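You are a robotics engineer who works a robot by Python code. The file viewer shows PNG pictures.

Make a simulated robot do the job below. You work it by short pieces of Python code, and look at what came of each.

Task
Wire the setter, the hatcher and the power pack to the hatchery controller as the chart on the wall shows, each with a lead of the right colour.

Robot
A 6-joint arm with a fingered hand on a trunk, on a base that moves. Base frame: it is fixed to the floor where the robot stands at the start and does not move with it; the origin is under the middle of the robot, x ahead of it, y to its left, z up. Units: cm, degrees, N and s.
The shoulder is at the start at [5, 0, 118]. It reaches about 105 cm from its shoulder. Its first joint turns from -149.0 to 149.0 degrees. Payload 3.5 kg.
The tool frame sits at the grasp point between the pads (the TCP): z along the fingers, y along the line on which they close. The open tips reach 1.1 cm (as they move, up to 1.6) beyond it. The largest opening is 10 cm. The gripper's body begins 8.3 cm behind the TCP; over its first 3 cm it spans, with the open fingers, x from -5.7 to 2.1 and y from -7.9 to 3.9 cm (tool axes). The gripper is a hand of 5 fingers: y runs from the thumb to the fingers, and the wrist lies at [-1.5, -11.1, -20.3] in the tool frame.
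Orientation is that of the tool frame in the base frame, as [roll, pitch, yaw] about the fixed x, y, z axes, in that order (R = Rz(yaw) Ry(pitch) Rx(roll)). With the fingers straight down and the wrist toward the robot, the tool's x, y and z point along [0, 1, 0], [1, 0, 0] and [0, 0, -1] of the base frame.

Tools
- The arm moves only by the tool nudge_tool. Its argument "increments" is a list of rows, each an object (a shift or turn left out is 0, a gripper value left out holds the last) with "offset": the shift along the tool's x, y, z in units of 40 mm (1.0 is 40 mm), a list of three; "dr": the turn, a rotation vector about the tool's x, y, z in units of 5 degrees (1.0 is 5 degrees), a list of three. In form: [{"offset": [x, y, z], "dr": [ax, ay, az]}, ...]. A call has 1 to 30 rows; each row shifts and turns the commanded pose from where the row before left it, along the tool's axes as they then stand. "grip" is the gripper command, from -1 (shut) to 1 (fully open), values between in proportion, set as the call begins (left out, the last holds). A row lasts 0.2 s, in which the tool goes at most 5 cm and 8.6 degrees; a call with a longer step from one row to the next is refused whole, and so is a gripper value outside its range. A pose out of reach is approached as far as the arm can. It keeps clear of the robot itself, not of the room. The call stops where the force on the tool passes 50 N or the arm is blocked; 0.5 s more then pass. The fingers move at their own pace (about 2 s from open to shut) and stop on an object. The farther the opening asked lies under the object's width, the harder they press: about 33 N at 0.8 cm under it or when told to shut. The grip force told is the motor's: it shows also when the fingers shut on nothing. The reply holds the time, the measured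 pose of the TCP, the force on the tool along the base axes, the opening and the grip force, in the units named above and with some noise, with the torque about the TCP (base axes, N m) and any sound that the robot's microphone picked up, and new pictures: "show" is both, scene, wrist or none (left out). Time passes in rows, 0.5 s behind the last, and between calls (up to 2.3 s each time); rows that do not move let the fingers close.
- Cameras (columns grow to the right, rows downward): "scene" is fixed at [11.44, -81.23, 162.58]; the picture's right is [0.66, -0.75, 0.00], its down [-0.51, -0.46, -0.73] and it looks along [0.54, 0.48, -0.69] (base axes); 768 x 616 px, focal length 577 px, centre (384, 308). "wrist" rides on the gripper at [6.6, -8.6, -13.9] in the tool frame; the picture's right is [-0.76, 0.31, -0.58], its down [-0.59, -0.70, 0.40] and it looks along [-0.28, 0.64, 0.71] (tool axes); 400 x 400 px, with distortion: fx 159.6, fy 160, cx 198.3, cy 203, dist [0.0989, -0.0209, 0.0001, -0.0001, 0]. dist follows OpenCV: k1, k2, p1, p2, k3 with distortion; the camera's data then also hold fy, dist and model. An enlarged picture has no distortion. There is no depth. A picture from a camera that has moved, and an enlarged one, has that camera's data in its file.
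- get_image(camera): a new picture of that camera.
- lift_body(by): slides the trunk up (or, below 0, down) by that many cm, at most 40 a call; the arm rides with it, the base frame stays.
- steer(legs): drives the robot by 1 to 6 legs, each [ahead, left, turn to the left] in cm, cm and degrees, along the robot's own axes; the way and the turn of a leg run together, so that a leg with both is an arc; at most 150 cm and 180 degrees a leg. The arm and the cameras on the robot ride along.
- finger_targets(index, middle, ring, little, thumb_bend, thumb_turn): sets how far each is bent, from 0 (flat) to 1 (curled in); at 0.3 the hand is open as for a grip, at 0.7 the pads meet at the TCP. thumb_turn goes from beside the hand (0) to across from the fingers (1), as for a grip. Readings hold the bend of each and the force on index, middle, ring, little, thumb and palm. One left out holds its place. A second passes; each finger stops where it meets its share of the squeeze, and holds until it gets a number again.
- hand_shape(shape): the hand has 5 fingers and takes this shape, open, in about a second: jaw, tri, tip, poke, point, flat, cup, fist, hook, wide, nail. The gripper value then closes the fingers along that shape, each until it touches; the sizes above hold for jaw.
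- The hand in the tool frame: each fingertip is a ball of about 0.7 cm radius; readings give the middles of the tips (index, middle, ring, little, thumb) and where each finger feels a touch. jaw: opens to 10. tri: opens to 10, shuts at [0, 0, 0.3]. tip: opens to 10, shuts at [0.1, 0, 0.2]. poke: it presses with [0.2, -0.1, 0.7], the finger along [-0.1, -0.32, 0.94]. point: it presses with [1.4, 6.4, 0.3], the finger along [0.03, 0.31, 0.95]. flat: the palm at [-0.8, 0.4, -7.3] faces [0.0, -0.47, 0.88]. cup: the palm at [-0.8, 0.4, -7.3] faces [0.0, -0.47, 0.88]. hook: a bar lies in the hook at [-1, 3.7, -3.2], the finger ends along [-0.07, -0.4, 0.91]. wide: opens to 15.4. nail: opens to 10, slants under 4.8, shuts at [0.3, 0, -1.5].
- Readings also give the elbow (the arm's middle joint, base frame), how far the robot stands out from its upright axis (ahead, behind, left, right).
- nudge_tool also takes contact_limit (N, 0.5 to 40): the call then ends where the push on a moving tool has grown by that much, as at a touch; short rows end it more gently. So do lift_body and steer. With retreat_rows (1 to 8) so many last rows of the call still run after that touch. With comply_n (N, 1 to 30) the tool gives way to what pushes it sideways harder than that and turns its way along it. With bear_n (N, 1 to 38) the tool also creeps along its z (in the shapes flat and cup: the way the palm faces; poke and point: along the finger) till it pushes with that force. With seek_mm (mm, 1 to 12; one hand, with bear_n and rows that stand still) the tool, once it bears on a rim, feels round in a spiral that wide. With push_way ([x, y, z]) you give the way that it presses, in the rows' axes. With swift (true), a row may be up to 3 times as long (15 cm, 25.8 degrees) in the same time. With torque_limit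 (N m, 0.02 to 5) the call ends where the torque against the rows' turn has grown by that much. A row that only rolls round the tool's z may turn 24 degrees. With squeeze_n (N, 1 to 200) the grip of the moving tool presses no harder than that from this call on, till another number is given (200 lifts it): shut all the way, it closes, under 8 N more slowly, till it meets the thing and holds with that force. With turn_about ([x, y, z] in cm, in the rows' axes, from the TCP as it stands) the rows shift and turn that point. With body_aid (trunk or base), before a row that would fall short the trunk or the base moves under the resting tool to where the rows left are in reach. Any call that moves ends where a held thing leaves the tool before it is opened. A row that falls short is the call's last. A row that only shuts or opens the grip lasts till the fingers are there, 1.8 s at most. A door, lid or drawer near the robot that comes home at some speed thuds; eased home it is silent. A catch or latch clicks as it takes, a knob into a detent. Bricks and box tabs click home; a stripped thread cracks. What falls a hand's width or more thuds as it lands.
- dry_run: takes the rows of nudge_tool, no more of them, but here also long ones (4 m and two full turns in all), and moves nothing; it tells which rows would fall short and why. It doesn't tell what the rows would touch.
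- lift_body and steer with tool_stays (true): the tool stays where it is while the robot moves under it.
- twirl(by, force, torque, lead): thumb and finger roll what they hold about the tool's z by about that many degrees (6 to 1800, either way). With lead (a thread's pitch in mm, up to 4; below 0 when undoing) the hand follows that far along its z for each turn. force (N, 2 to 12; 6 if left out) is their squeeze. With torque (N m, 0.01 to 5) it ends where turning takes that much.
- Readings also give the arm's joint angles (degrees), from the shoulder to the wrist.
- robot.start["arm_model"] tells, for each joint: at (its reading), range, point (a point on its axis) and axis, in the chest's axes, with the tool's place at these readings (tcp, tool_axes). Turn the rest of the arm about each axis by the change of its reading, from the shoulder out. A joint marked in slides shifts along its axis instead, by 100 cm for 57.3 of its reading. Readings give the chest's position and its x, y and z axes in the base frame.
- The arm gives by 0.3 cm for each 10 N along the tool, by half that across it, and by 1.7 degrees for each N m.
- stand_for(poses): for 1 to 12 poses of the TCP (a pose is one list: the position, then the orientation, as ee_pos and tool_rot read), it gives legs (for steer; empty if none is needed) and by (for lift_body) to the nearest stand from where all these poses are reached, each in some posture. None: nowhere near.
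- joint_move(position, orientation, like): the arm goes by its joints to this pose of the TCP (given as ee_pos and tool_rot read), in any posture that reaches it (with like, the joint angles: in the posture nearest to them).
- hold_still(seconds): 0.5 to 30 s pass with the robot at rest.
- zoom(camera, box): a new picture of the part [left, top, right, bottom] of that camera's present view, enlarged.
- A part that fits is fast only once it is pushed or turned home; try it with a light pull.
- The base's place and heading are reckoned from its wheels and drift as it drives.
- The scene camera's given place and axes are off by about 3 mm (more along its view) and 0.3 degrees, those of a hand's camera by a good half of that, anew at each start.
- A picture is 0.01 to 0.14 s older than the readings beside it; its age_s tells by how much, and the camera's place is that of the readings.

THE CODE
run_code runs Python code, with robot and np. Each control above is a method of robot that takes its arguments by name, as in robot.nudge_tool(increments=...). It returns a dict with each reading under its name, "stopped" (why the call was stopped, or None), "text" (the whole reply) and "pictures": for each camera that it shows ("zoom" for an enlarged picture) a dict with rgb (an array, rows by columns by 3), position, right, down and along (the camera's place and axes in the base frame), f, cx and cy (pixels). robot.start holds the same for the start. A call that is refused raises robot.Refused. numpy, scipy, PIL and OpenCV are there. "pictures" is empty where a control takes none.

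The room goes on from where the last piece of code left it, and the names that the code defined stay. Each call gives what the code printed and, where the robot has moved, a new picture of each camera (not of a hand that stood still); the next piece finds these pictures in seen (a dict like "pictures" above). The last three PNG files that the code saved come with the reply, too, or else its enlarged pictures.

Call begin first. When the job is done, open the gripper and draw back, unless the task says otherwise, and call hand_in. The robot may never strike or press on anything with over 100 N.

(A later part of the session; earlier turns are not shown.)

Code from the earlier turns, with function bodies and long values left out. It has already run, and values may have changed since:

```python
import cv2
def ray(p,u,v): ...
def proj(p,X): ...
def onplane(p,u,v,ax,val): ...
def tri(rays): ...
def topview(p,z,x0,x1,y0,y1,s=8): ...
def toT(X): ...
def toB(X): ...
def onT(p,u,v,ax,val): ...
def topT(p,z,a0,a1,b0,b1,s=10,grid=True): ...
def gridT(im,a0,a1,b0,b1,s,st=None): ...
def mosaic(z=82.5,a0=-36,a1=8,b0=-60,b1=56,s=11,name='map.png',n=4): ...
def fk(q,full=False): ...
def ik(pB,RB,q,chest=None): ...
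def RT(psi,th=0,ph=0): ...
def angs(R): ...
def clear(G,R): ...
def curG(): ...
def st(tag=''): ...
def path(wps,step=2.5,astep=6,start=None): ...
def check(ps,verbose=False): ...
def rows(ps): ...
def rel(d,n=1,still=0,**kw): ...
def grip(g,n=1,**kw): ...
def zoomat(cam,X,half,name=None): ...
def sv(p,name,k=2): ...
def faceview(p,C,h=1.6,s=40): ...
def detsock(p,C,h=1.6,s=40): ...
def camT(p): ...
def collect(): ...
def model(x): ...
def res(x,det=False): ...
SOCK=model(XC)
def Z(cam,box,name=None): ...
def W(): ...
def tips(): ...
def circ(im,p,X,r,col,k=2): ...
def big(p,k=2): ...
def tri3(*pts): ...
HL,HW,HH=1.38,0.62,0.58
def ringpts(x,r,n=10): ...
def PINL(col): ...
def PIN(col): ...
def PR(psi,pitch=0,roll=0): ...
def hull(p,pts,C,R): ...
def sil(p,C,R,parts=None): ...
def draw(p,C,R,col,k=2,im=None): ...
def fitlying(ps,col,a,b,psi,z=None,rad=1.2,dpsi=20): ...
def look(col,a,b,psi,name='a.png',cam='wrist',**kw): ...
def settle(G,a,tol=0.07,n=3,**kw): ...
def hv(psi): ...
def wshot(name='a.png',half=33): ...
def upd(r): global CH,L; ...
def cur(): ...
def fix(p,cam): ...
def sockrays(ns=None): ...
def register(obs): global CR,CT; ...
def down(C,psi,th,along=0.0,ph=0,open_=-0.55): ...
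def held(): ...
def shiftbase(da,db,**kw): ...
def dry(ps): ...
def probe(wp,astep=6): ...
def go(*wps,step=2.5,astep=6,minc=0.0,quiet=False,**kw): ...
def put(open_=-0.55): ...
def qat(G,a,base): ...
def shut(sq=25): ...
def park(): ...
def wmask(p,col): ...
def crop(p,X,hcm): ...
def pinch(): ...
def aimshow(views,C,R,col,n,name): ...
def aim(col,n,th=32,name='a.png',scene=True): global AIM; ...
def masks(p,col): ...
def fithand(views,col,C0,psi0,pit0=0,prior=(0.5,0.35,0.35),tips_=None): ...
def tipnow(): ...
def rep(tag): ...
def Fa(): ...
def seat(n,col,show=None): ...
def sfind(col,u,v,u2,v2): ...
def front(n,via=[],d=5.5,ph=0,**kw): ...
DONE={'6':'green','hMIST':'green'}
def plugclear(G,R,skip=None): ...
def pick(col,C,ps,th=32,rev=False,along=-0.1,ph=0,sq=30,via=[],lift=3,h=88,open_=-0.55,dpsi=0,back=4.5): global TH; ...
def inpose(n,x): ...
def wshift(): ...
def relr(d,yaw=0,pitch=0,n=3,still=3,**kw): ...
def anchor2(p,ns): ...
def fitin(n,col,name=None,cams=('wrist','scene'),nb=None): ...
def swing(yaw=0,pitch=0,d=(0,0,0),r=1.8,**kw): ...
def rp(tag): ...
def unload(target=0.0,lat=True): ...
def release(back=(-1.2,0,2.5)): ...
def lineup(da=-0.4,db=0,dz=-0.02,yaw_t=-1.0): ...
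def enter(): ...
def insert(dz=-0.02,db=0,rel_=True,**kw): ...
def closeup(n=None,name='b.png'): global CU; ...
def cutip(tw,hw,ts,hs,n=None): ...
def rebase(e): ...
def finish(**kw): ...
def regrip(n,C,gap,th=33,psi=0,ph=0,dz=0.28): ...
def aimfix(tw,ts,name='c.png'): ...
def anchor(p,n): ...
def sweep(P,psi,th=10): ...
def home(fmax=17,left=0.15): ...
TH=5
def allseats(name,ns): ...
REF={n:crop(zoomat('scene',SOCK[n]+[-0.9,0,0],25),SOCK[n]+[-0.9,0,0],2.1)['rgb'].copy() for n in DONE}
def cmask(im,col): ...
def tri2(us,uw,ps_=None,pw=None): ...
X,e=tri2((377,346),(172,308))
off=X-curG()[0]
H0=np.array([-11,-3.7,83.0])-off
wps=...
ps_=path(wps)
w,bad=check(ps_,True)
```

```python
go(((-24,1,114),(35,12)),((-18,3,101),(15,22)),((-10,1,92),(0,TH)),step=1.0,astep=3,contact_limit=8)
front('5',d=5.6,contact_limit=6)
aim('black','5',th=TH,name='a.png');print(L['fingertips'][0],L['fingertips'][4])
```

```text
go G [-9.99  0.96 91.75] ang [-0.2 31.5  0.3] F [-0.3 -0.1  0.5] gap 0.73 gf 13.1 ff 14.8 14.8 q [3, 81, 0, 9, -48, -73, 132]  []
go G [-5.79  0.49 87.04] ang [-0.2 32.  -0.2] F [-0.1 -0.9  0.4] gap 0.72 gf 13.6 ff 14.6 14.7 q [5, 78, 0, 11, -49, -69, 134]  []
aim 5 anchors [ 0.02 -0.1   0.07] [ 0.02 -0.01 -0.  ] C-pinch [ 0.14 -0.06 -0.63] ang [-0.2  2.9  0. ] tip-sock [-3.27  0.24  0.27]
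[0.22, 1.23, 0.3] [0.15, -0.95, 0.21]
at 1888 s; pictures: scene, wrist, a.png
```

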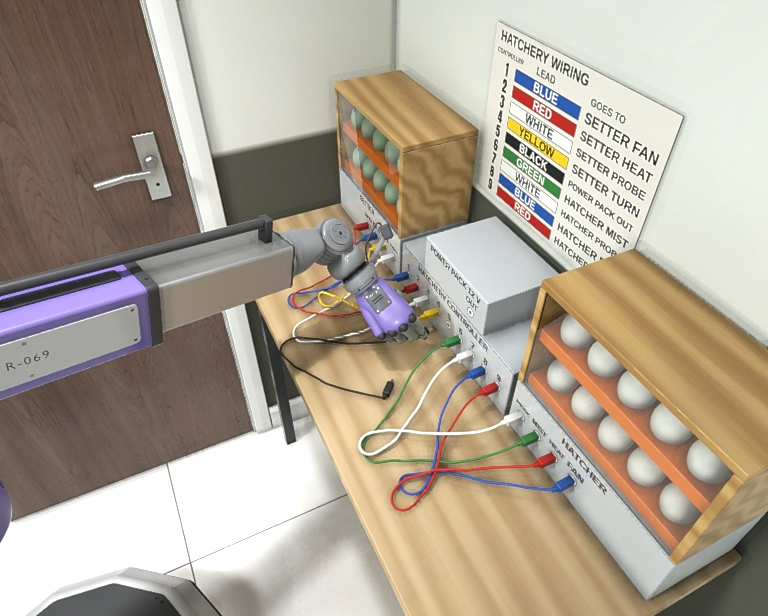

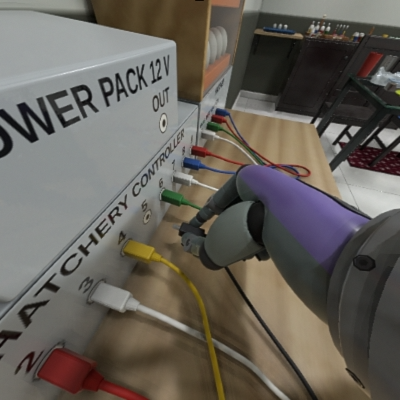

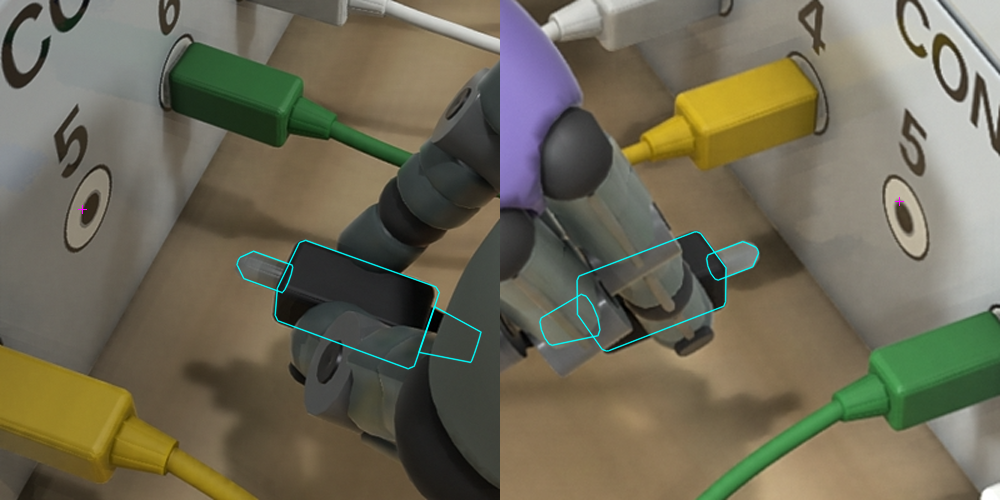

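```python
AIM['an']=(AIM['an'][0],min(AIM['an'][1],2),0)
lineup(da=-0.5); st(); closeup()
```

```text
G [-2.92  0.25 86.95] ang [-0.8 30.7 -0.2] F [-0.1 -0.  -0.3] gap 0.72 gf 13.3 ff 14.6 14.6 q [6, 79, 0, 13, -48, -70, 132]  []
at 1891 s; pictures: scene, wrist, b.png
```

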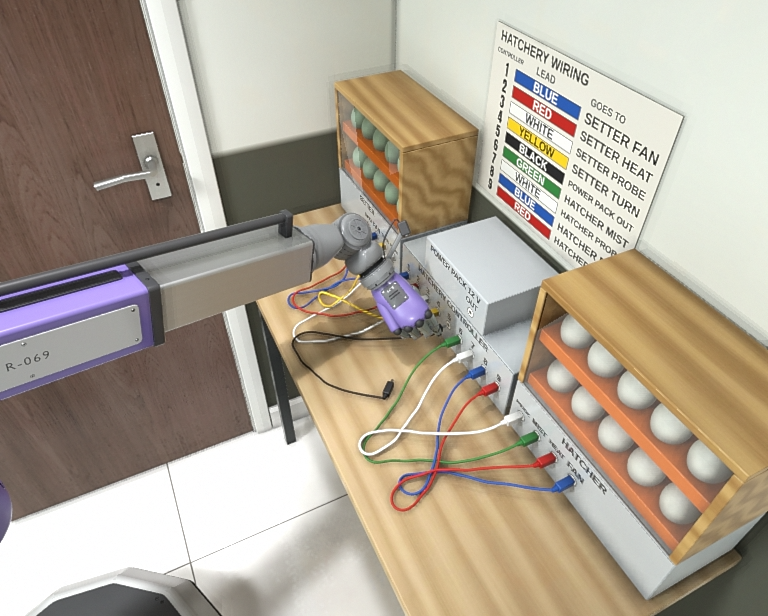

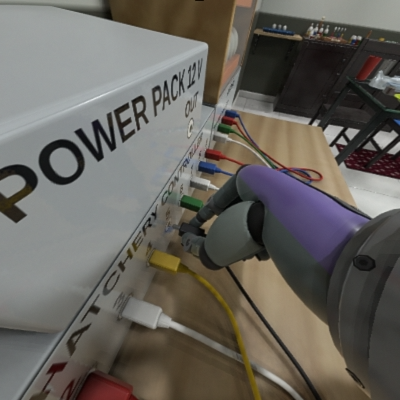

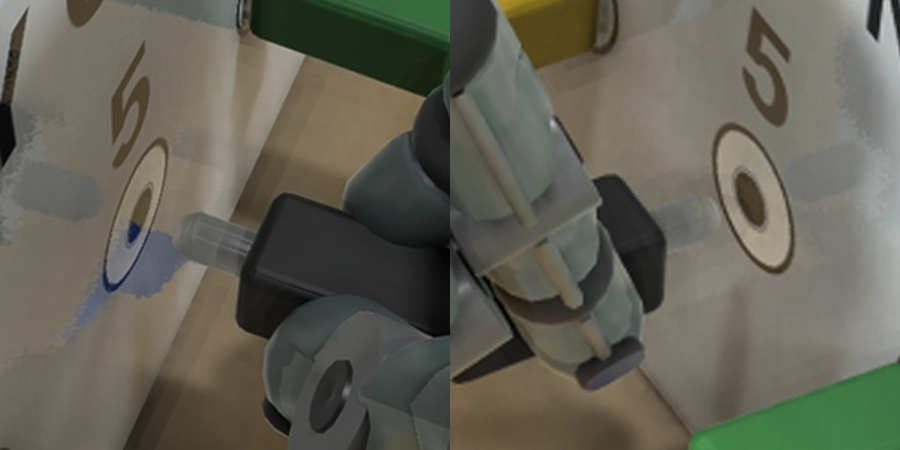

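```python
e=cutip((178,232),(140,215),(720,211),(751,199))
G,a=curG();print(clear(G+[1.8,0,0],RT(*a)))
relr((-0.35-e[0],-e[1],-e[2]),pitch=0.7,n=2); rebase([-0.35,0,0]); enter(); finish(left=0.12)
```

```text
tip [-0.44  0.01 -0.04] [0.04, 0.04]
(np.float64(0.8), 'pp', 12)
enter tip [ 0.52  0.17 -0.06] F [-3.1  2.1  0.4] ff 27.0 28.9 tips [0.11, 1.39, 0.33] [0.09, -0.62, 0.09]  []
  d 0.68 F [-3.5  0.6  0.1] tx -0.06
  d 0.81 F [-5.2 -0.2  0.4] tx -0.07
SLIPPED?
at 1898 s; pictures: scene, wrist, b.png
```

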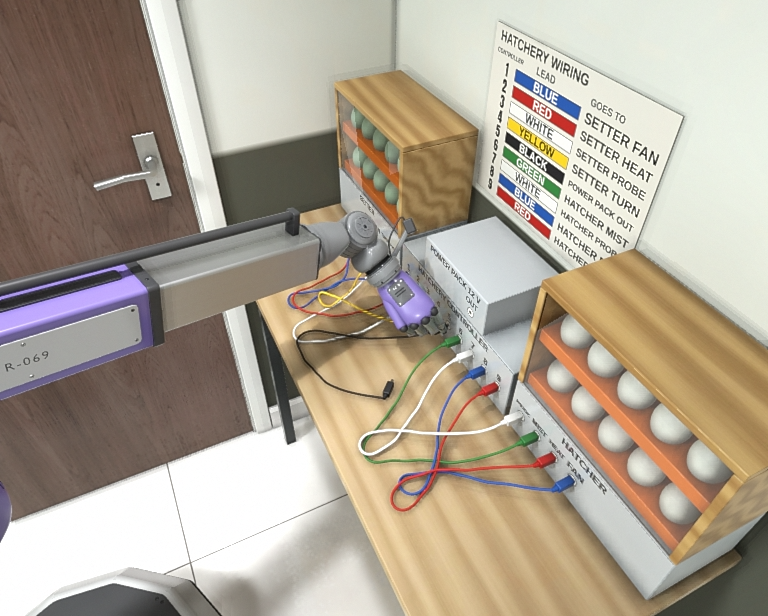

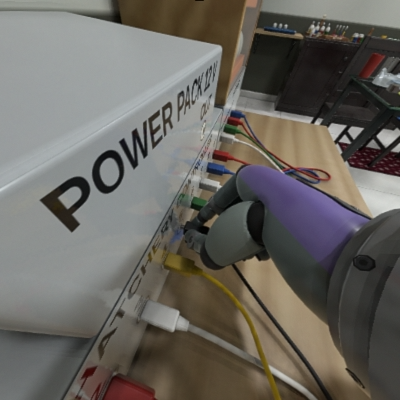

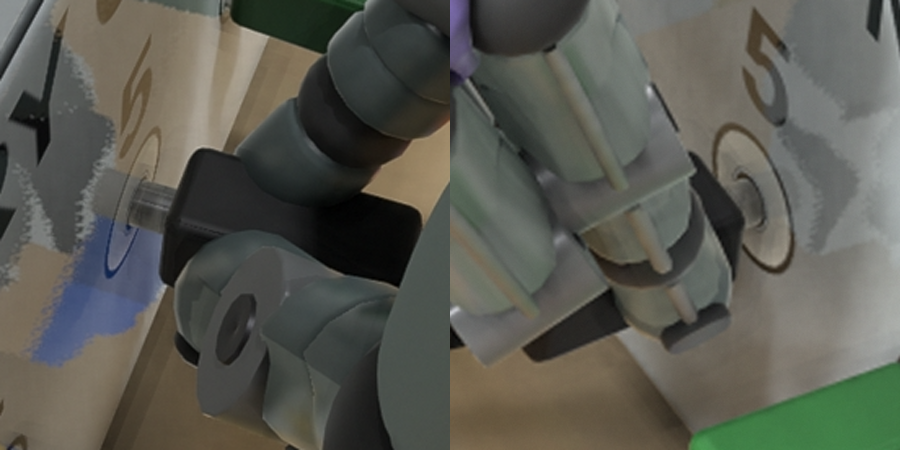

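```python
rp('now');print(L['finger forces'],L['fingertips'][0],L['fingertips'][4])
x,C=fitin('5','black','a.png',nb=['PP'])
```

```text
now G-S [-1.66  0.56  0.55] F [-5.2 -0.2  0.4] M [-0.04 -0.02 -0.06] ff 27.1 26.8 tips [0.12, 1.22, 0.32] [0.05, -0.45, -0.01] 
[27.1, 0.1, 0.0, 0.0, 26.8, 0.0] [0.12, 1.22, 0.32] [0.05, -0.45, -0.01]
anchor None
in 5 gap 0.41 yaw 1.2 pitch 1.6 roll 2
at 1898 s; pictures: a.png
```

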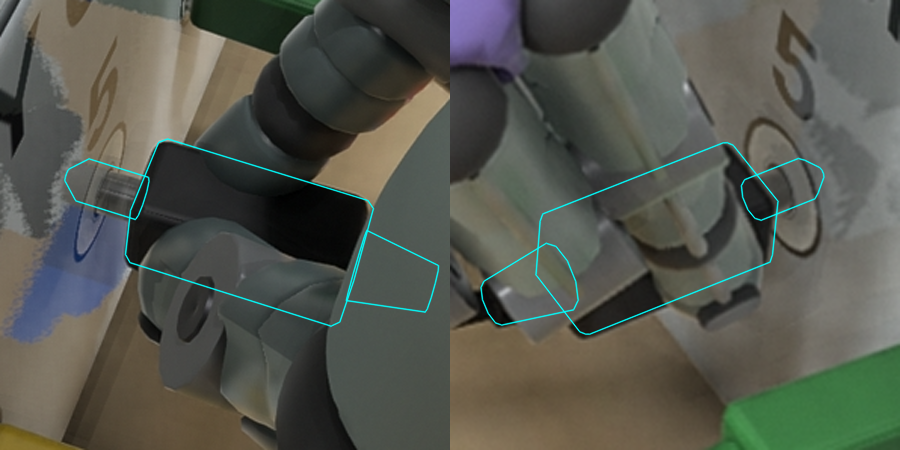

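```python
for i in range(4):
    relr((0.15,0.03,-0.04),n=2);F=Fa();t0,t4=L['fingertips'][0],L['fingertips'][4]
    print(F.round(1),t0,t4,'w %.2f'%(t0[1]-t4[1]))
    if F[0]<-12 or t0[1]-t4[1]<1.45:break
closeup()
```

```text
[-8.6 -0.9  1.1] [0.12, 1.22, 0.32] [0.03, -0.56, 0.0] w 1.78
[-10.4  -1.2   1.6] [0.12, 1.22, 0.32] [0.01, -0.43, 0.08] w 1.65
[-9.  -2.   0.9] [0.12, 1.22, 0.32] [0.05, -0.51, 0.01] w 1.73
[-9.1 -1.7  2.4] [0.12, 1.22, 0.32] [0.05, -0.51, 0.01] w 1.73
at 1903 s; pictures: scene, wrist, b.png
```

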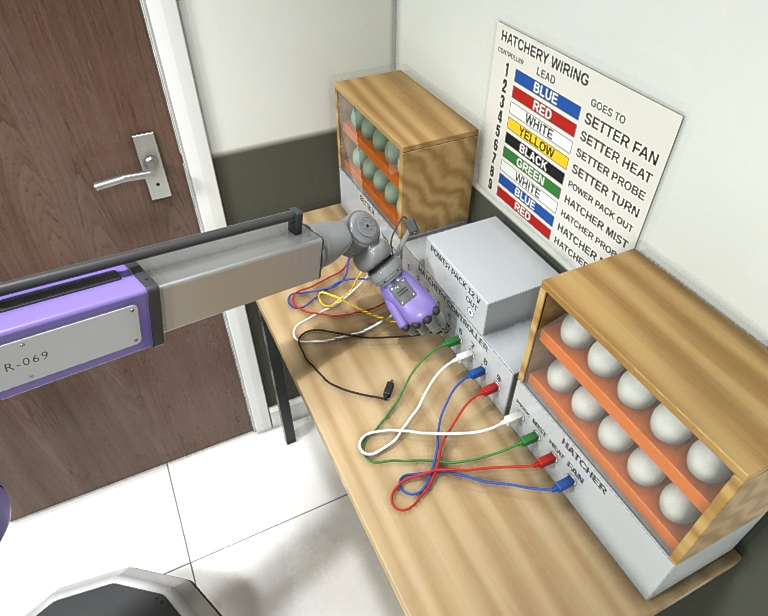

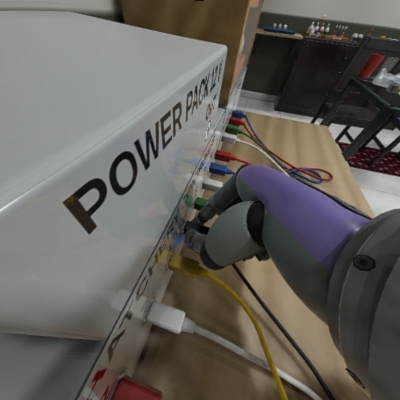

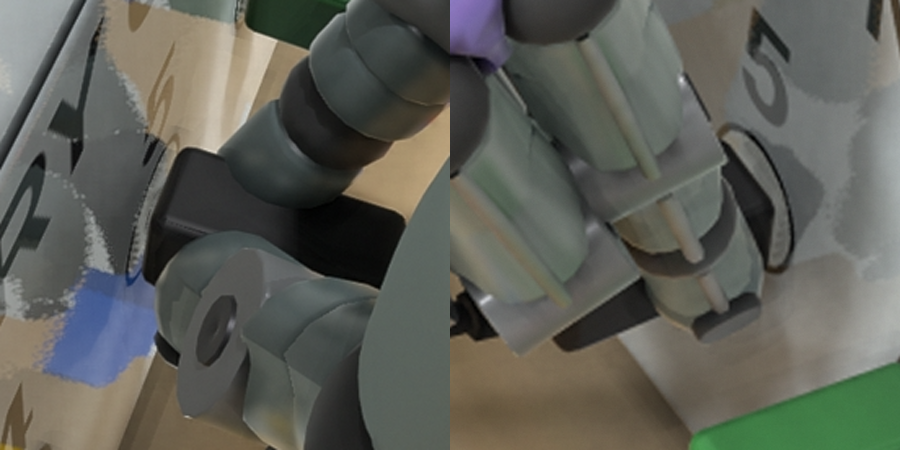

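```python
unload(-2);grip(-0.6,n=3);rel((-1.2,0,2.5),n=6);rel((-2.5,0,2),n=3)
seat('5','black');closeup(name='c.png')
C=SOCK['5']+[-HL-0.1-0.15,0.08,0]
regrip('5',C,0.1,th=33,psi=0,dz=0.33)
for i in range(7):
    relr((0.15,0.0,0),n=2);F=Fa();print(F.round(1),L['fingertips'][4],L['fingertips'][0])
    if F[0]<-13:break
release();seat('5','black');DONE['5']='black';closeup()
```

```text
seat 5 black gap 0.05 side -0.03 roll -1
go G [-1.66  0.22 86.64] ang [-0.4 32.9  0. ] F [ 0.  -0.5 -0.5] gap 2.03 gf 0.1 ff 0.0 0.5 q [6, 78, 0, 13, -49, -68, 134]  []
shut G [-1.68  0.23 86.65] ang [-0.4 32.9  0. ] F [-0.1  0.7  0. ] gap 1.35 gf 30.2 ff 25.3 27.7 q [6, 78, 0, 13, -49, -68, 134]  []
  tips [0.1, 1.45, 0.4] [-0.01, -0.78, 0.17]
regrip G-S [-1.75  0.22  0.3 ] F [ 1.2  1.5 -0.2] M [-0.04  0.01  0.02] ff 25.8 26.9 tips [0.1, 1.45, 0.4] [-0.01, -0.78, 0.17] 
[-0.4  1.3 -1.2] [-0.01, -0.78, 0.17] [0.1, 1.45, 0.4]
[-6.9  1.4 -0.7] [-0.15, -0.68, 0.11] [0.1, 1.45, 0.4]
[-9.8  1.6  0. ] [-0.15, -0.68, 0.11] [0.1, 1.45, 0.4]
[-11.    0.6   0.2] [-0.15, -0.68, 0.11] [0.1, 1.45, 0.4]
[-13.4   1.5  -0.1] [-0.15, -0.68, 0.11] [0.1, 1.45, 0.4]
pull G-S [-1.86  0.36  0.34] F [2.4 0.6 0.2] M [0.04 0.02 0.01] ff 24.9 25.5 tips [0.1, 1.45, 0.4] [0.17, -0.74, 0.31] 
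back G-S [-1.63  0.3   0.32] F [-7.6 -0.5  0.2] M [-0.    0.03 -0.04] ff 25.8 25.3 tips [0.1, 1.45, 0.4] [-0.05, -0.67, 0.15] 
seat 5 black gap -0.01 side -0.01 roll 1
at 1944 s; pictures: scene, wrist, c.png, b.png
```

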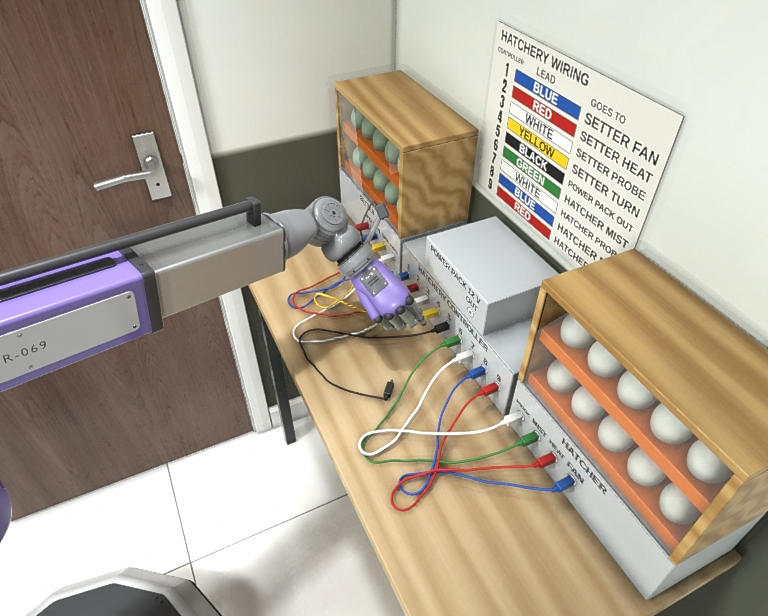

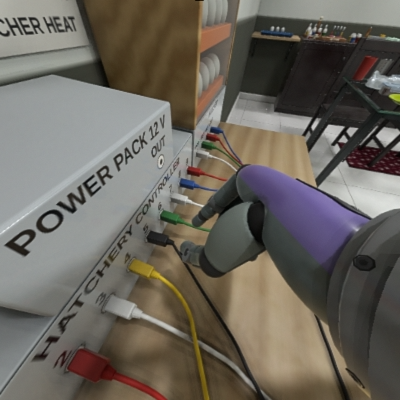

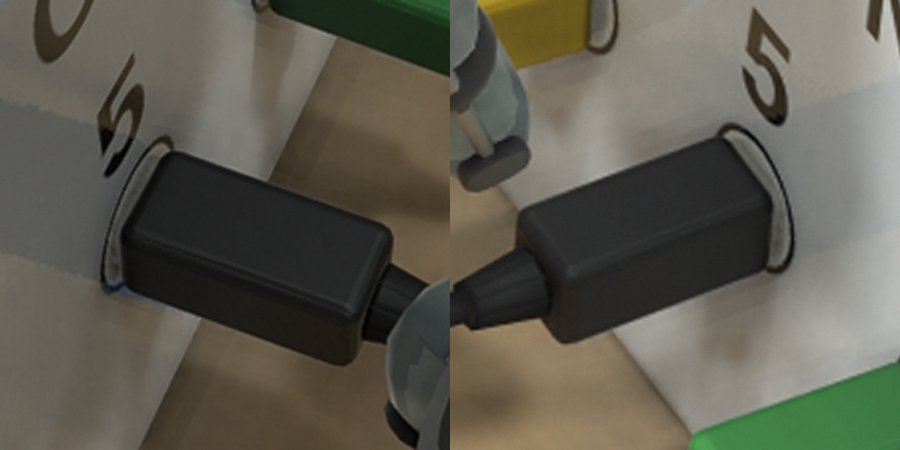

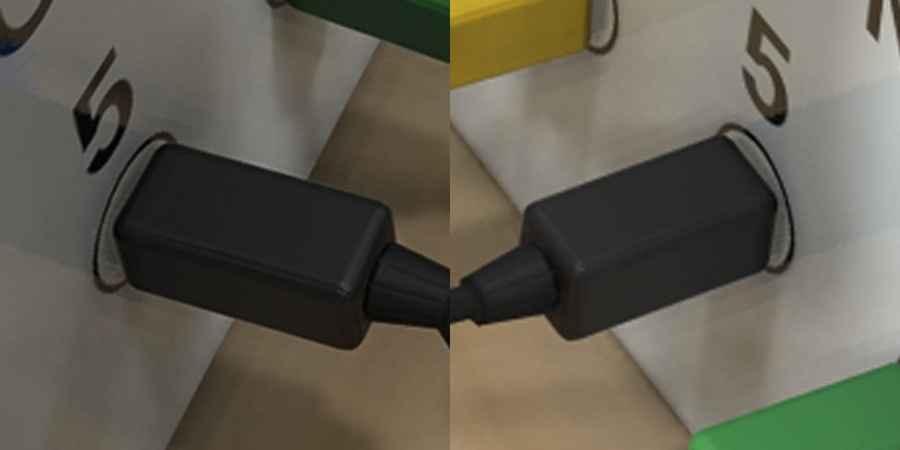

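```python
go(((-16,0,96),(20,25)),((-20,-30,98),(55,15)),((-20,-44,98),(60,15)),quiet=True)
def creep(R):
    for n in R:
        X=SOCK[n]+[-0.9,0,0];q=crop(zoomat('scene',X,25),X,2.1);a=R[n];b=q['rgb']
        col=DONE[n];ma=cmask(a,col).astype(np.float32);mb=cmask(b,col).astype(np.float32)
        k=a.shape[0]/4.2
        # shift of the plug's outline
        Wm=np.eye(2,3,dtype=np.float32)
        try:
            _,Wm=cv2.findTransformECC(cv2.GaussianBlur(ma,(0,0),2),cv2.GaussianBlur(mb,(0,0),2),Wm,cv2.MOTION_TRANSLATION,(3,100,1e-6))
            print(n,'shift cm',(Wm[:,2]/k).round(3))
        except Exception as e: print(n,'fail')
creep(REF)
```

```text
6 shift cm [-0. -0.]
hMIST shift cm [0. 0.]
8 shift cm [ 0. -0.]
hFAN shift cm [0. 0.]
9 shift cm [-0. -0.]
hHEAT shift cm [0. 0.]
7 shift cm [0. 0.]
hPROBE shift cm [ 0. -0.]
3 shift cm [-0.   -0.02]
sFAN shift cm [-0. -0.]
sPROBE shift cm [0. 0.]
1 shift cm [-0. -0.]
2 shift cm [-0.  0.]
sHEAT shift cm [0. 0.]
4 shift cm [-0.09 -0.07]
sTURN shift cm [0. 0.]
at 1950 s; pictures: scene, wrist, 2429_zoom.png, 2430_zoom.png, 2431_zoom.png
```

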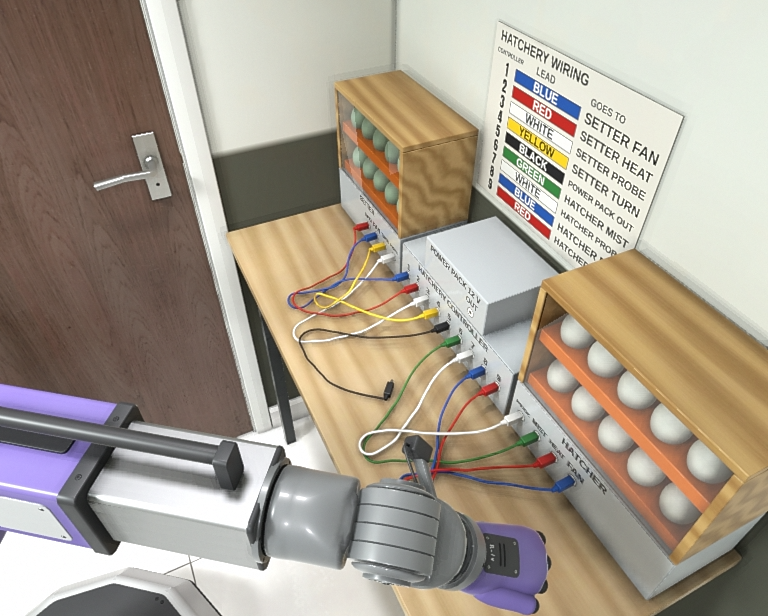

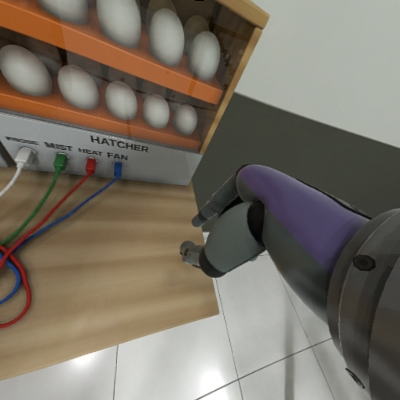

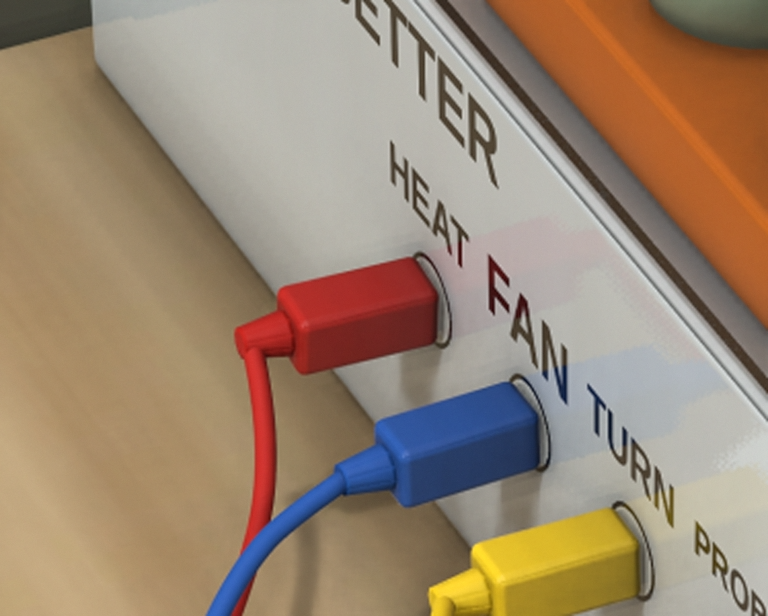

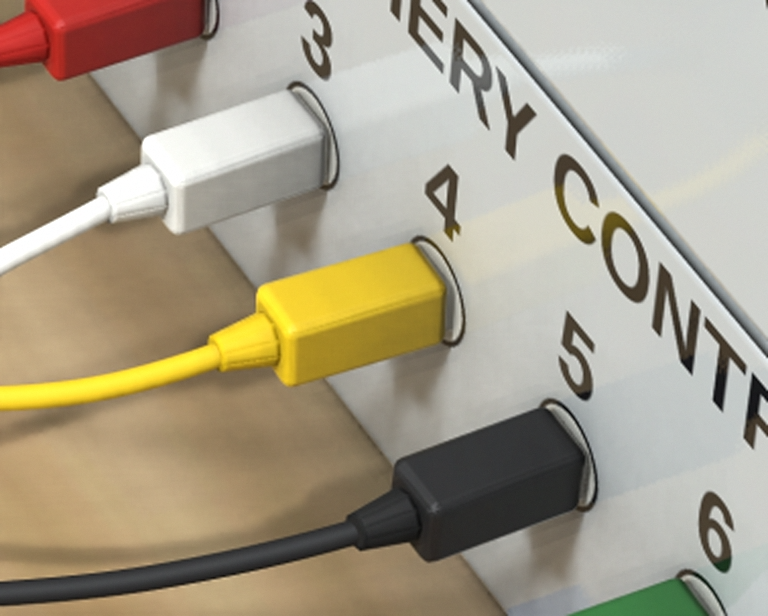

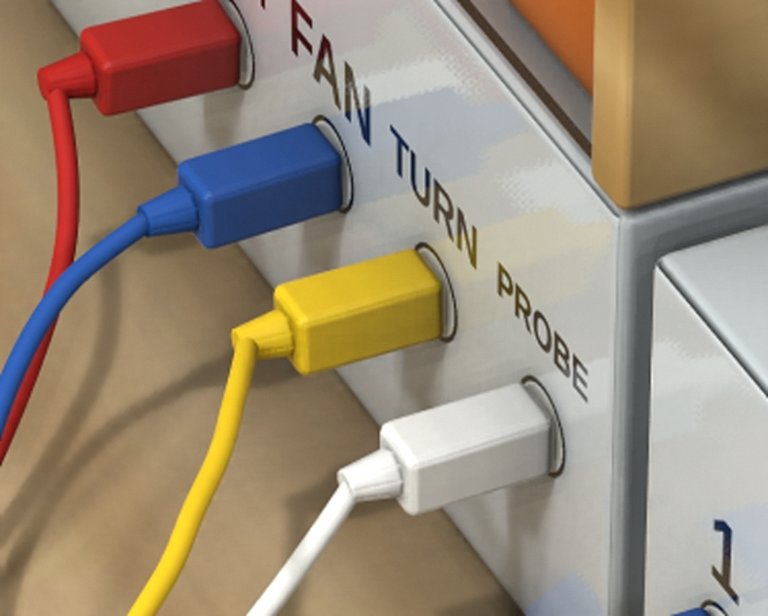

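```python
allseats('a.png',['3','4','5','6'])
for dz in (0.33,0.5,0.7):
    print(dz,plugclear(SOCK['6']+[-1.6,0.2,dz],RT(0,33,0),skip='6'),plugclear(SOCK['6']+[-1.6,0.2,dz],RT(0,33,-5),skip='6'),plugclear(SOCK['6']+[-1.6,0.2,dz],RT(0,33,5),skip='6'))
```

```text
seat 3 white gap 0.05 side 0.04 roll 5
seat 4 yellow gap 0.11 side 0.14 roll -4
seat 5 black gap -0.01 side -0.02 roll -0
seat 6 green gap 0.09 side 0.05 roll -1
0.33 ((0.6, '5', 15), (1.3, '5', 3, 4)) ((0.3, '5', 3), (1.1, '5', 3, 4)) ((0.6, '5', 15), (1.5, '7', 7, 5))
0.5 ((0.6, '5', 15), (1.5, '5', 3, 4)) ((0.4, '5', 3), (1.2, '5', 3, 4)) ((0.7, '5', 15), (1.6, '7', 7, 5))
0.7 ((0.7, '5', 15), (1.7, '5', 3, 4)) ((0.6, '5', 3), (1.4, '5', 3, 4)) ((0.7, '5', 15), (1.7, '7', 7, 5))
at 1950 s; pictures: a.png
```

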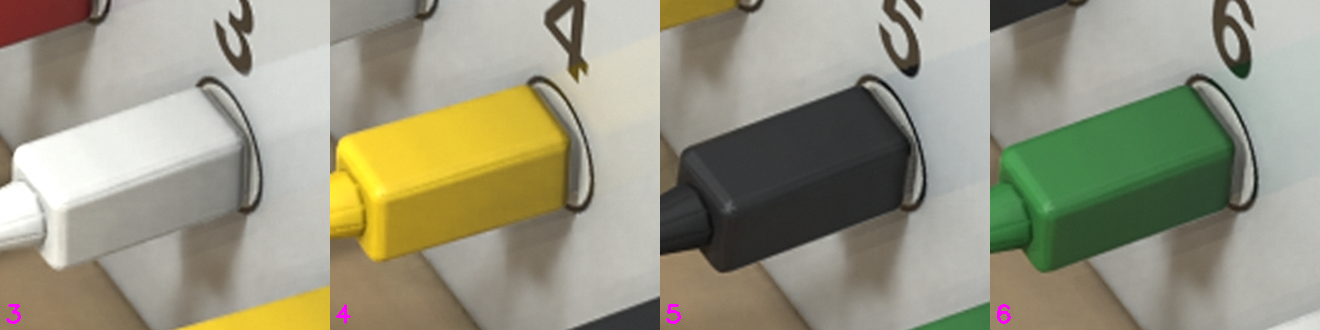

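```python
def press(n,side=0.0,off=(0,0),dz=0.55,th=33,psi=0,ph=3,fmax=13.5):
    global AIM
    AIM=dict(n=n,col=DONE[n])
    G=SOCK[n]+[-1.62+off[0],0.12+side+off[1],dz]
    grip(-0.6);go((G+[-4.5,0,5],(psi,th,ph)),(G+[-1.2,0,2.6],(psi,th,ph)),quiet=True)
    go((G,(psi,th,ph)),step=0.5,astep=3,contact_limit=5)
    shut(30);relr((0,0,0));unload(lat=True)
    if abs(side)>0.06: relr((0,-side*0.8,0),n=2)
    for i in range(8):
        F=Fa();relr((0.15,np.clip(F[1]*0.02,-0.04,0.04),0),n=2);F=Fa();t0,t4=L['fingertips'][0],L['fingertips'][4];print('  ',F.round(1),'w %.2f tx %.2f'%(t0[1]-t4[1],t4[0]-t0[0]))
        if F[0]<-fmax or t4[0]-t0[0]<-0.45:break
    unload(-6);grip(-0.6,n=3);rel((-0.8,0,2.5),n=6);rel((-3.5,0,2.5),n=3)
    seat(n,DONE[n])
go(((-18,-25,98),(40,22)),((-12,-6,94),(5,32)),quiet=True)
press('6',side=0.03);closeup('6','a.png')
press('4',side=0.12);closeup('4','b.png')
```

```text
go G [-1.63 -3.58 86.81] ang [ 0.  33.1  2.9] F [0.5 0.3 0.5] gap 1.97 gf 0.0 ff 0.0 0.5 q [10, 78, 0, 13, -46, -64, 131]  []
shut G [-1.6  -3.54 86.85] ang [ 0.  33.1  2.9] F [ 0.2  0.1 -0.2] gap 1.33 gf 29.9 ff 27.6 27.3 q [10, 78, 0, 13, -46, -64, 131]  []
  tips [0.13, 1.47, 0.33] [0.07, -0.64, 0.19]
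   [-5.7  1.4 -0.4] w 2.18 tx -0.24
   [-8.2  0.2  0. ] w 2.07 tx -0.32
   [-9.8  0.6  0.2] w 2.07 tx -0.32
   [-13.9  -0.1   0.4] w 2.07 tx -0.32
seat 6 green gap 0.01 side 0.05 roll 13
go G [-1.75  4.34 86.89] ang [ 0.1 33.1  3. ] F [ 0.4 -0.6  0.2] gap 1.91 gf 0.0 ff 0.1 0.4 q [4, 79, 0, 14, -47, -69, 135]  []
shut G [-1.71  4.42 86.88] ang [ 0.1 33.1  3. ] F [ 0.1 -0.3 -0.4] gap 1.76 gf 29.9 ff 22.2 22.7 q [4, 79, 0, 14, -47, -69, 135]  []
  tips [0.13, 1.47, 0.23] [0.15, -0.63, 0.05]
   [-2.6  1.1  0. ] w 2.08 tx -0.12
   [-5.5  1.  -0.2] w 2.05 tx -0.16
   [-7.   0.9  0. ] w 2.05 tx -0.16
   [-10.3   0.1   0.3] w 2.05 tx -0.16
   [-12.9   0.9  -0.2] w 2.05 tx -0.16
   [-15.9   0.5   0.2] w 2.05 tx -0.16
seat 4 yellow gap 0.05 side 0.09 roll -1
at 1999 s; pictures: scene, wrist, a.png, b.png
```

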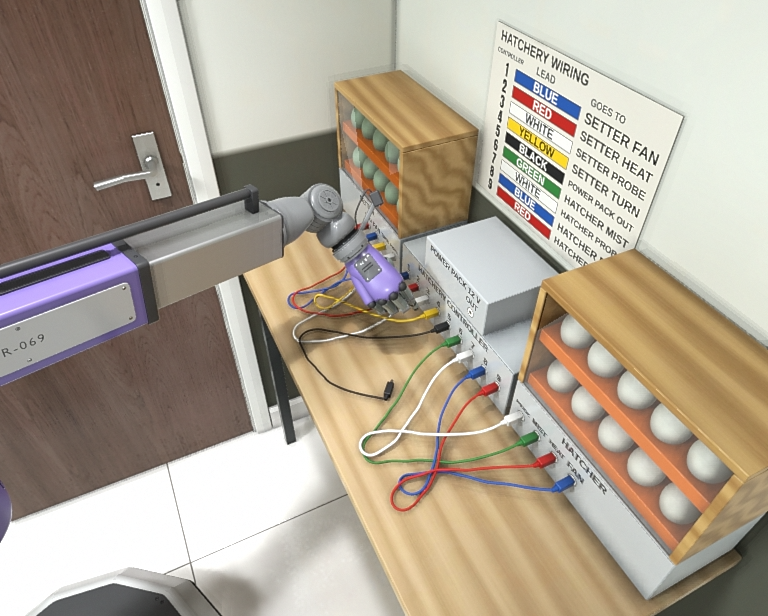

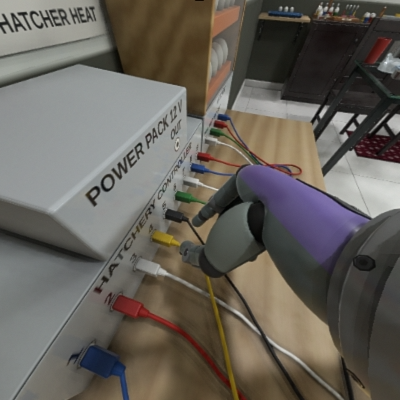

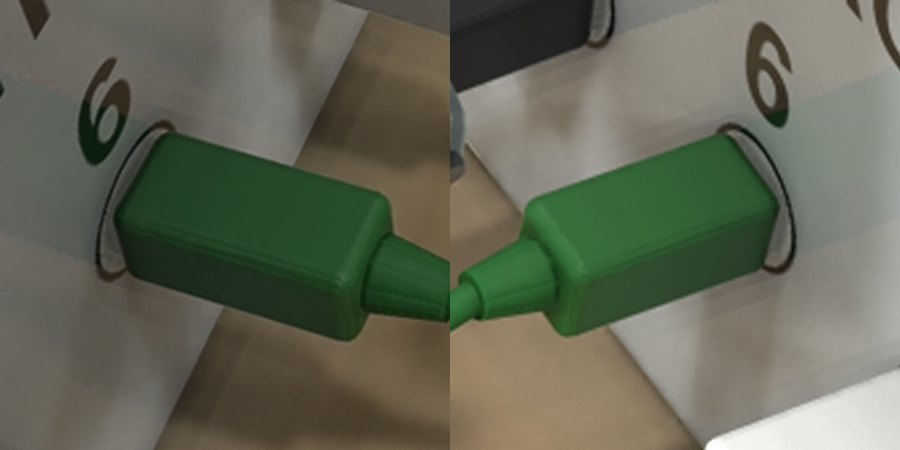

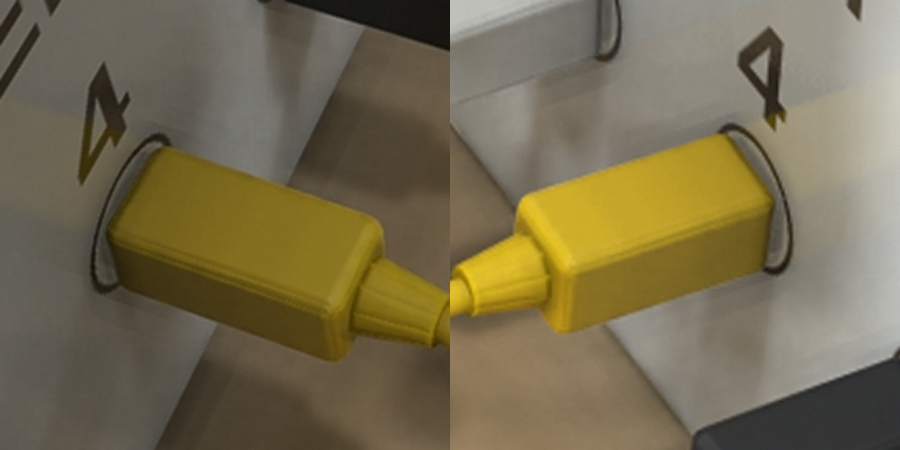

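```python
press('2',side=0.03,ph=0);closeup('2','a.png')
press('1',side=0.05,ph=0);closeup('1','b.png')
go(((-14,12,98),(10,28)),((-18,-12,98),(45,20)),quiet=True)
allseats('c.png',['1','2','3','4','5','6','7','sPROBE'])
```

```text
go G [-1.3  12.26 87.03] ang [ 0.1 33.  -0.3] F [-0.2  0.6  0. ] gap 1.98 gf 0.1 ff 0.1 0.1 q [-3, 79, 0, 16, -49, -75, 139]  []
shut G [-1.28 12.23 87.03] ang [ 0.1 33.  -0.3] F [ 0.2 -0.1 -0.2] gap 1.56 gf 29.6 ff 25.6 25.9 q [-3, 79, 0, 16, -49, -75, 139]  []
  tips [0.13, 1.09, 0.21] [0.01, -0.98, 0.22]
   [-2.2 -0.7  0.2] w 2.08 tx -0.07
   [-5.8  0.3  0. ] w 2.07 tx -0.15
   [-7.  -0.1  0.1] w 2.07 tx -0.15
   [-11.5   0.7   0. ] w 2.07 tx -0.15
   [-13.   -0.2   0.1] w 2.13 tx -0.20
   [-15.1  -0.7   0.2] w 2.10 tx -0.57
seat 2 red gap 0.07 side -0.01 roll -2
go G [-1.64 15.94 86.67] ang [-0.1 33.1  0.2] F [ 0.3 -0.1  0.2] gap 2.57 gf 0.0 ff 0.0 0.0 q [-5, 79, 0, 17, -49, -77, 141]  []
shut G [-1.56 16.03 86.55] ang [-0.1 33.1  0.2] F [0.1 0.5 0.2] gap 1.51 gf 30.3 ff 23.3 25.4 q [-5, 79, 0, 17, -49, -77, 141]  []
  tips [0.12, 1.11, 0.22] [-0.02, -0.97, 0.18]
   [-0.2 -0.1 -0.4] w 2.08 tx 0.11
   [-1.6  0.2 -2.4] w 2.08 tx 0.11
   [-6.3  1.  -2. ] w 2.14 tx -0.08
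   [-9.6  0.6 -2.4] w 2.06 tx -0.22
   [-12.8  -0.7  -2.4] w 2.23 tx -0.25
   [-15.   -0.3  -2.4] w 2.21 tx -0.32
seat 1 blue gap 0.05 side 0.12 roll -2
seat 1 blue gap 0.06 side 0.13 roll -2
seat 2 red gap 0.07 side -0.01 roll -5
seat 3 white gap 0.03 side 0.05 roll 3
seat 4 yellow gap 0.06 side 0.08 roll -1
seat 5 black gap 0.03 side -0.02 roll -0
seat 6 green gap 0.02 side 0.05 roll 13
seat 7 white gap -0.10 side 0.02 roll 0
seat sPROBE white gap -0.12 side -0.02 roll 9
at 2057 s; pictures: scene, wrist, a.png, b.png, c.png
```

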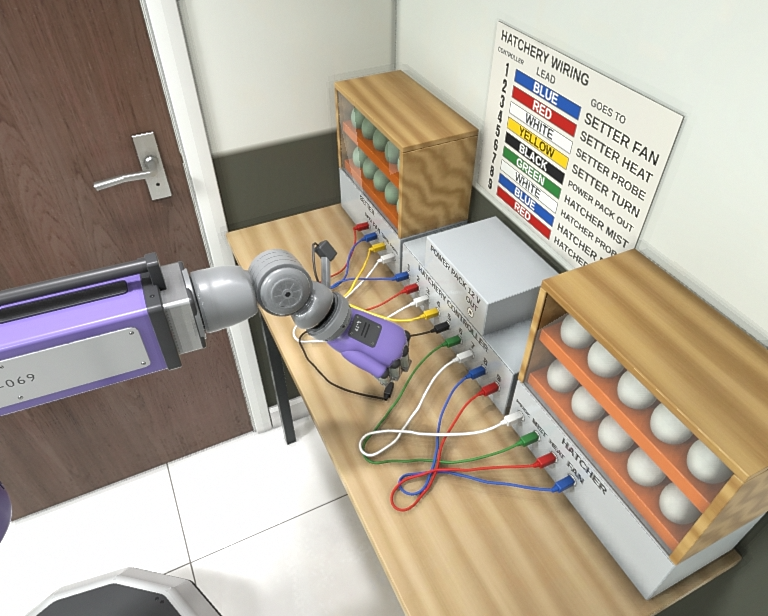

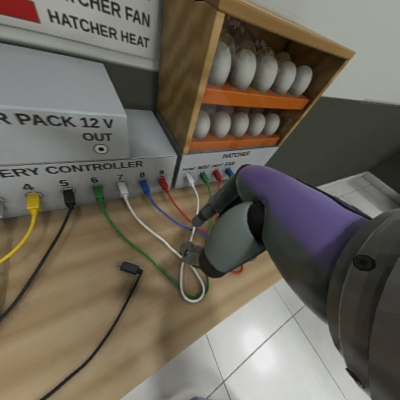

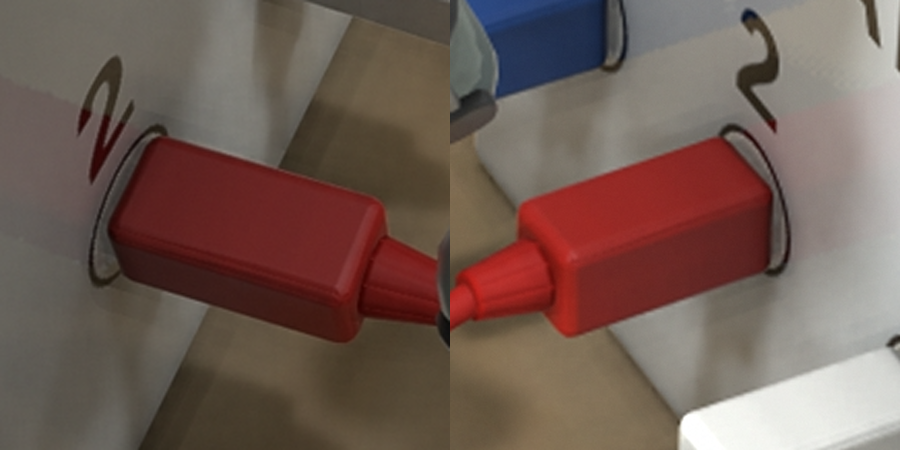

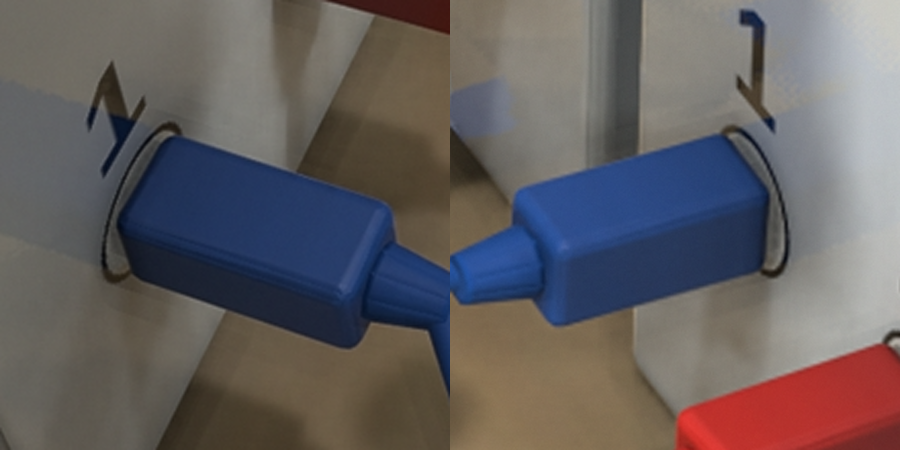

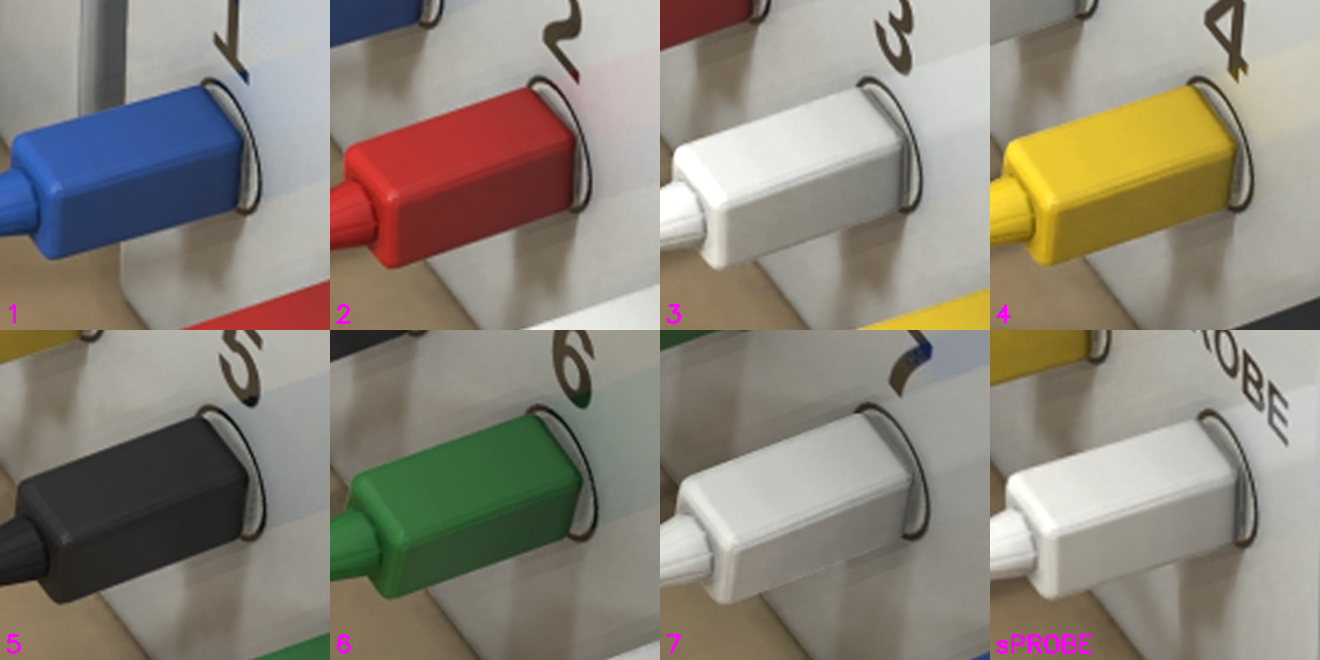

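```python
pw=W();X=onT(pw,129,268,2,82.3);Y=onT(pw,119,264,2,82.3);ps=np.degrees(np.arctan2(Y[1]-X[1],Y[0]-X[0]));print(X,ps)
C,ps=look('black',X[0],X[1],ps,'c.png')
if pick('black',C,ps,lift=3,along=-0.2):
    print(SOCK['PP'],clear(SOCK['PP']+[-1.0,0.1,0.7],RT(0,32,0)))
    front('PP',via=[((-14,-6,92),(35,TH)),((-10,-6,96),(0,TH))],d=5.6,contact_limit=6)
    aim('black','PP',th=TH,name='a.png');print(L['fingertips'][0],L['fingertips'][4])
```

```text
[-14.92  -5.79  82.3 ] 45.88576521144928
look wrist black [-14.98  -5.88  82.3 ] 48.5 fill 0.94
Traceback (most recent call last):
  File "code176", line 3, in <module>
    if pick('black',C,ps,lift=3,along=-0.2):
       ~~~~^^^^^^^^^^^^^^^^^^^^^^^^^^^^^^^^
  File "code52", line 7, in pick
    go(*via,(H,(psi,th,ph)),quiet=True)
    ~~^^^^^^^^^^^^^^^^^^^^^^^^^^^^^^^^^
  File "code30", line 3, in go
    if bad: raise Exception('reach %s'%bad[:1]+str(bad[-1:]))
            ^^^^^^^^^^^^^^^^^^^^^^^^^^^^^^^^^^^^^^^^^^^^^^^^^
Exception: reach [([-18.3, -10.8, 94.2], [25.0, 83.1, 0.0, 0.0, -13.0, -41.1, 56.6])][([-18.5, -8.8, 88.0], [25.3, 73.8, 0.0, -0.0, -6.6, -26.6, 54.8])]
at 2057 s; pictures: c.png
```

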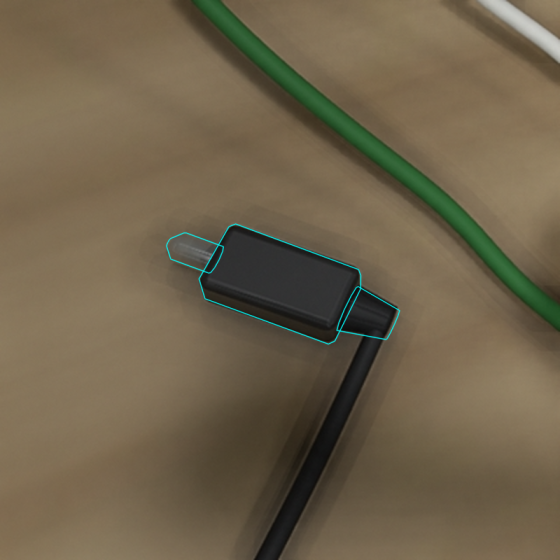

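```python
if pick('black',C,ps,lift=3,along=-0.2,back=2.5,via=[((-14,-8,95),(46,27))]):
    print(SOCK['PP'],clear(SOCK['PP']+[-1.0,0.1,0.7],RT(0,32,0)))
    front('PP',via=[((-13,-6,92),(35,TH)),((-10,-6,96),(0,TH))],d=5.6,contact_limit=6)
    aim('black','PP',th=TH,name='a.png');print(L['fingertips'][0],L['fingertips'][4])
```

```text
look wrist black [-14.96  -5.76  82.3 ] 49.0 fill 0.64
down G [-14.75  -6.08  82.85] ang [48.8 32.1  0.1] F [-1.4  0.4  3.1] gap 2.18 gf 0.0 ff 0.0 3.6 q [22, 70, 0, 3, -13, -23, 63]  []
shut G [-14.76  -6.    82.93] ang [48.7 32.1  0. ] F [-1.2  0.4  3. ] gap 0.65 gf 15.1 ff 15.8 17.1 q [22, 70, 0, 3, -14, -23, 64]  []
  tips [0.06, 1.16, 0.32] [0.3, -0.97, 0.18]
lift G [-14.95  -6.05  85.77] ang [48.7 32.1  0. ] F [-0.2  0.5  0.1] gap 0.72 gf 13.2 ff 12.8 12.7 q [22, 73, 0, 2, -12, -26, 62]  []
held True
[ 0.15 -5.92 94.74] (np.float64(0.9), 'pp', 0)
go G [-5.33 -5.39 95.45] ang [ 0.2 32.4 -0.3] F [ 0.2 -0.7 -0.7] gap 0.73 gf 13.3 ff 12.5 12.5 q [10, 85, 0, 10, -47, -70, 124]  []
aim PP anchors [ 0.02 -0.11  0.08] [-0.   -0.01 -0.01] C-pinch [ 0.08 -0.73 -1.36] ang [12.4  3.4  1.4] tip-sock [-3.03  0.21 -0.49]
[0.06, 1.16, 0.32] [0.16, -0.97, 0.33]
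at 2076 s; pictures: scene, wrist, b.png, a.png
```

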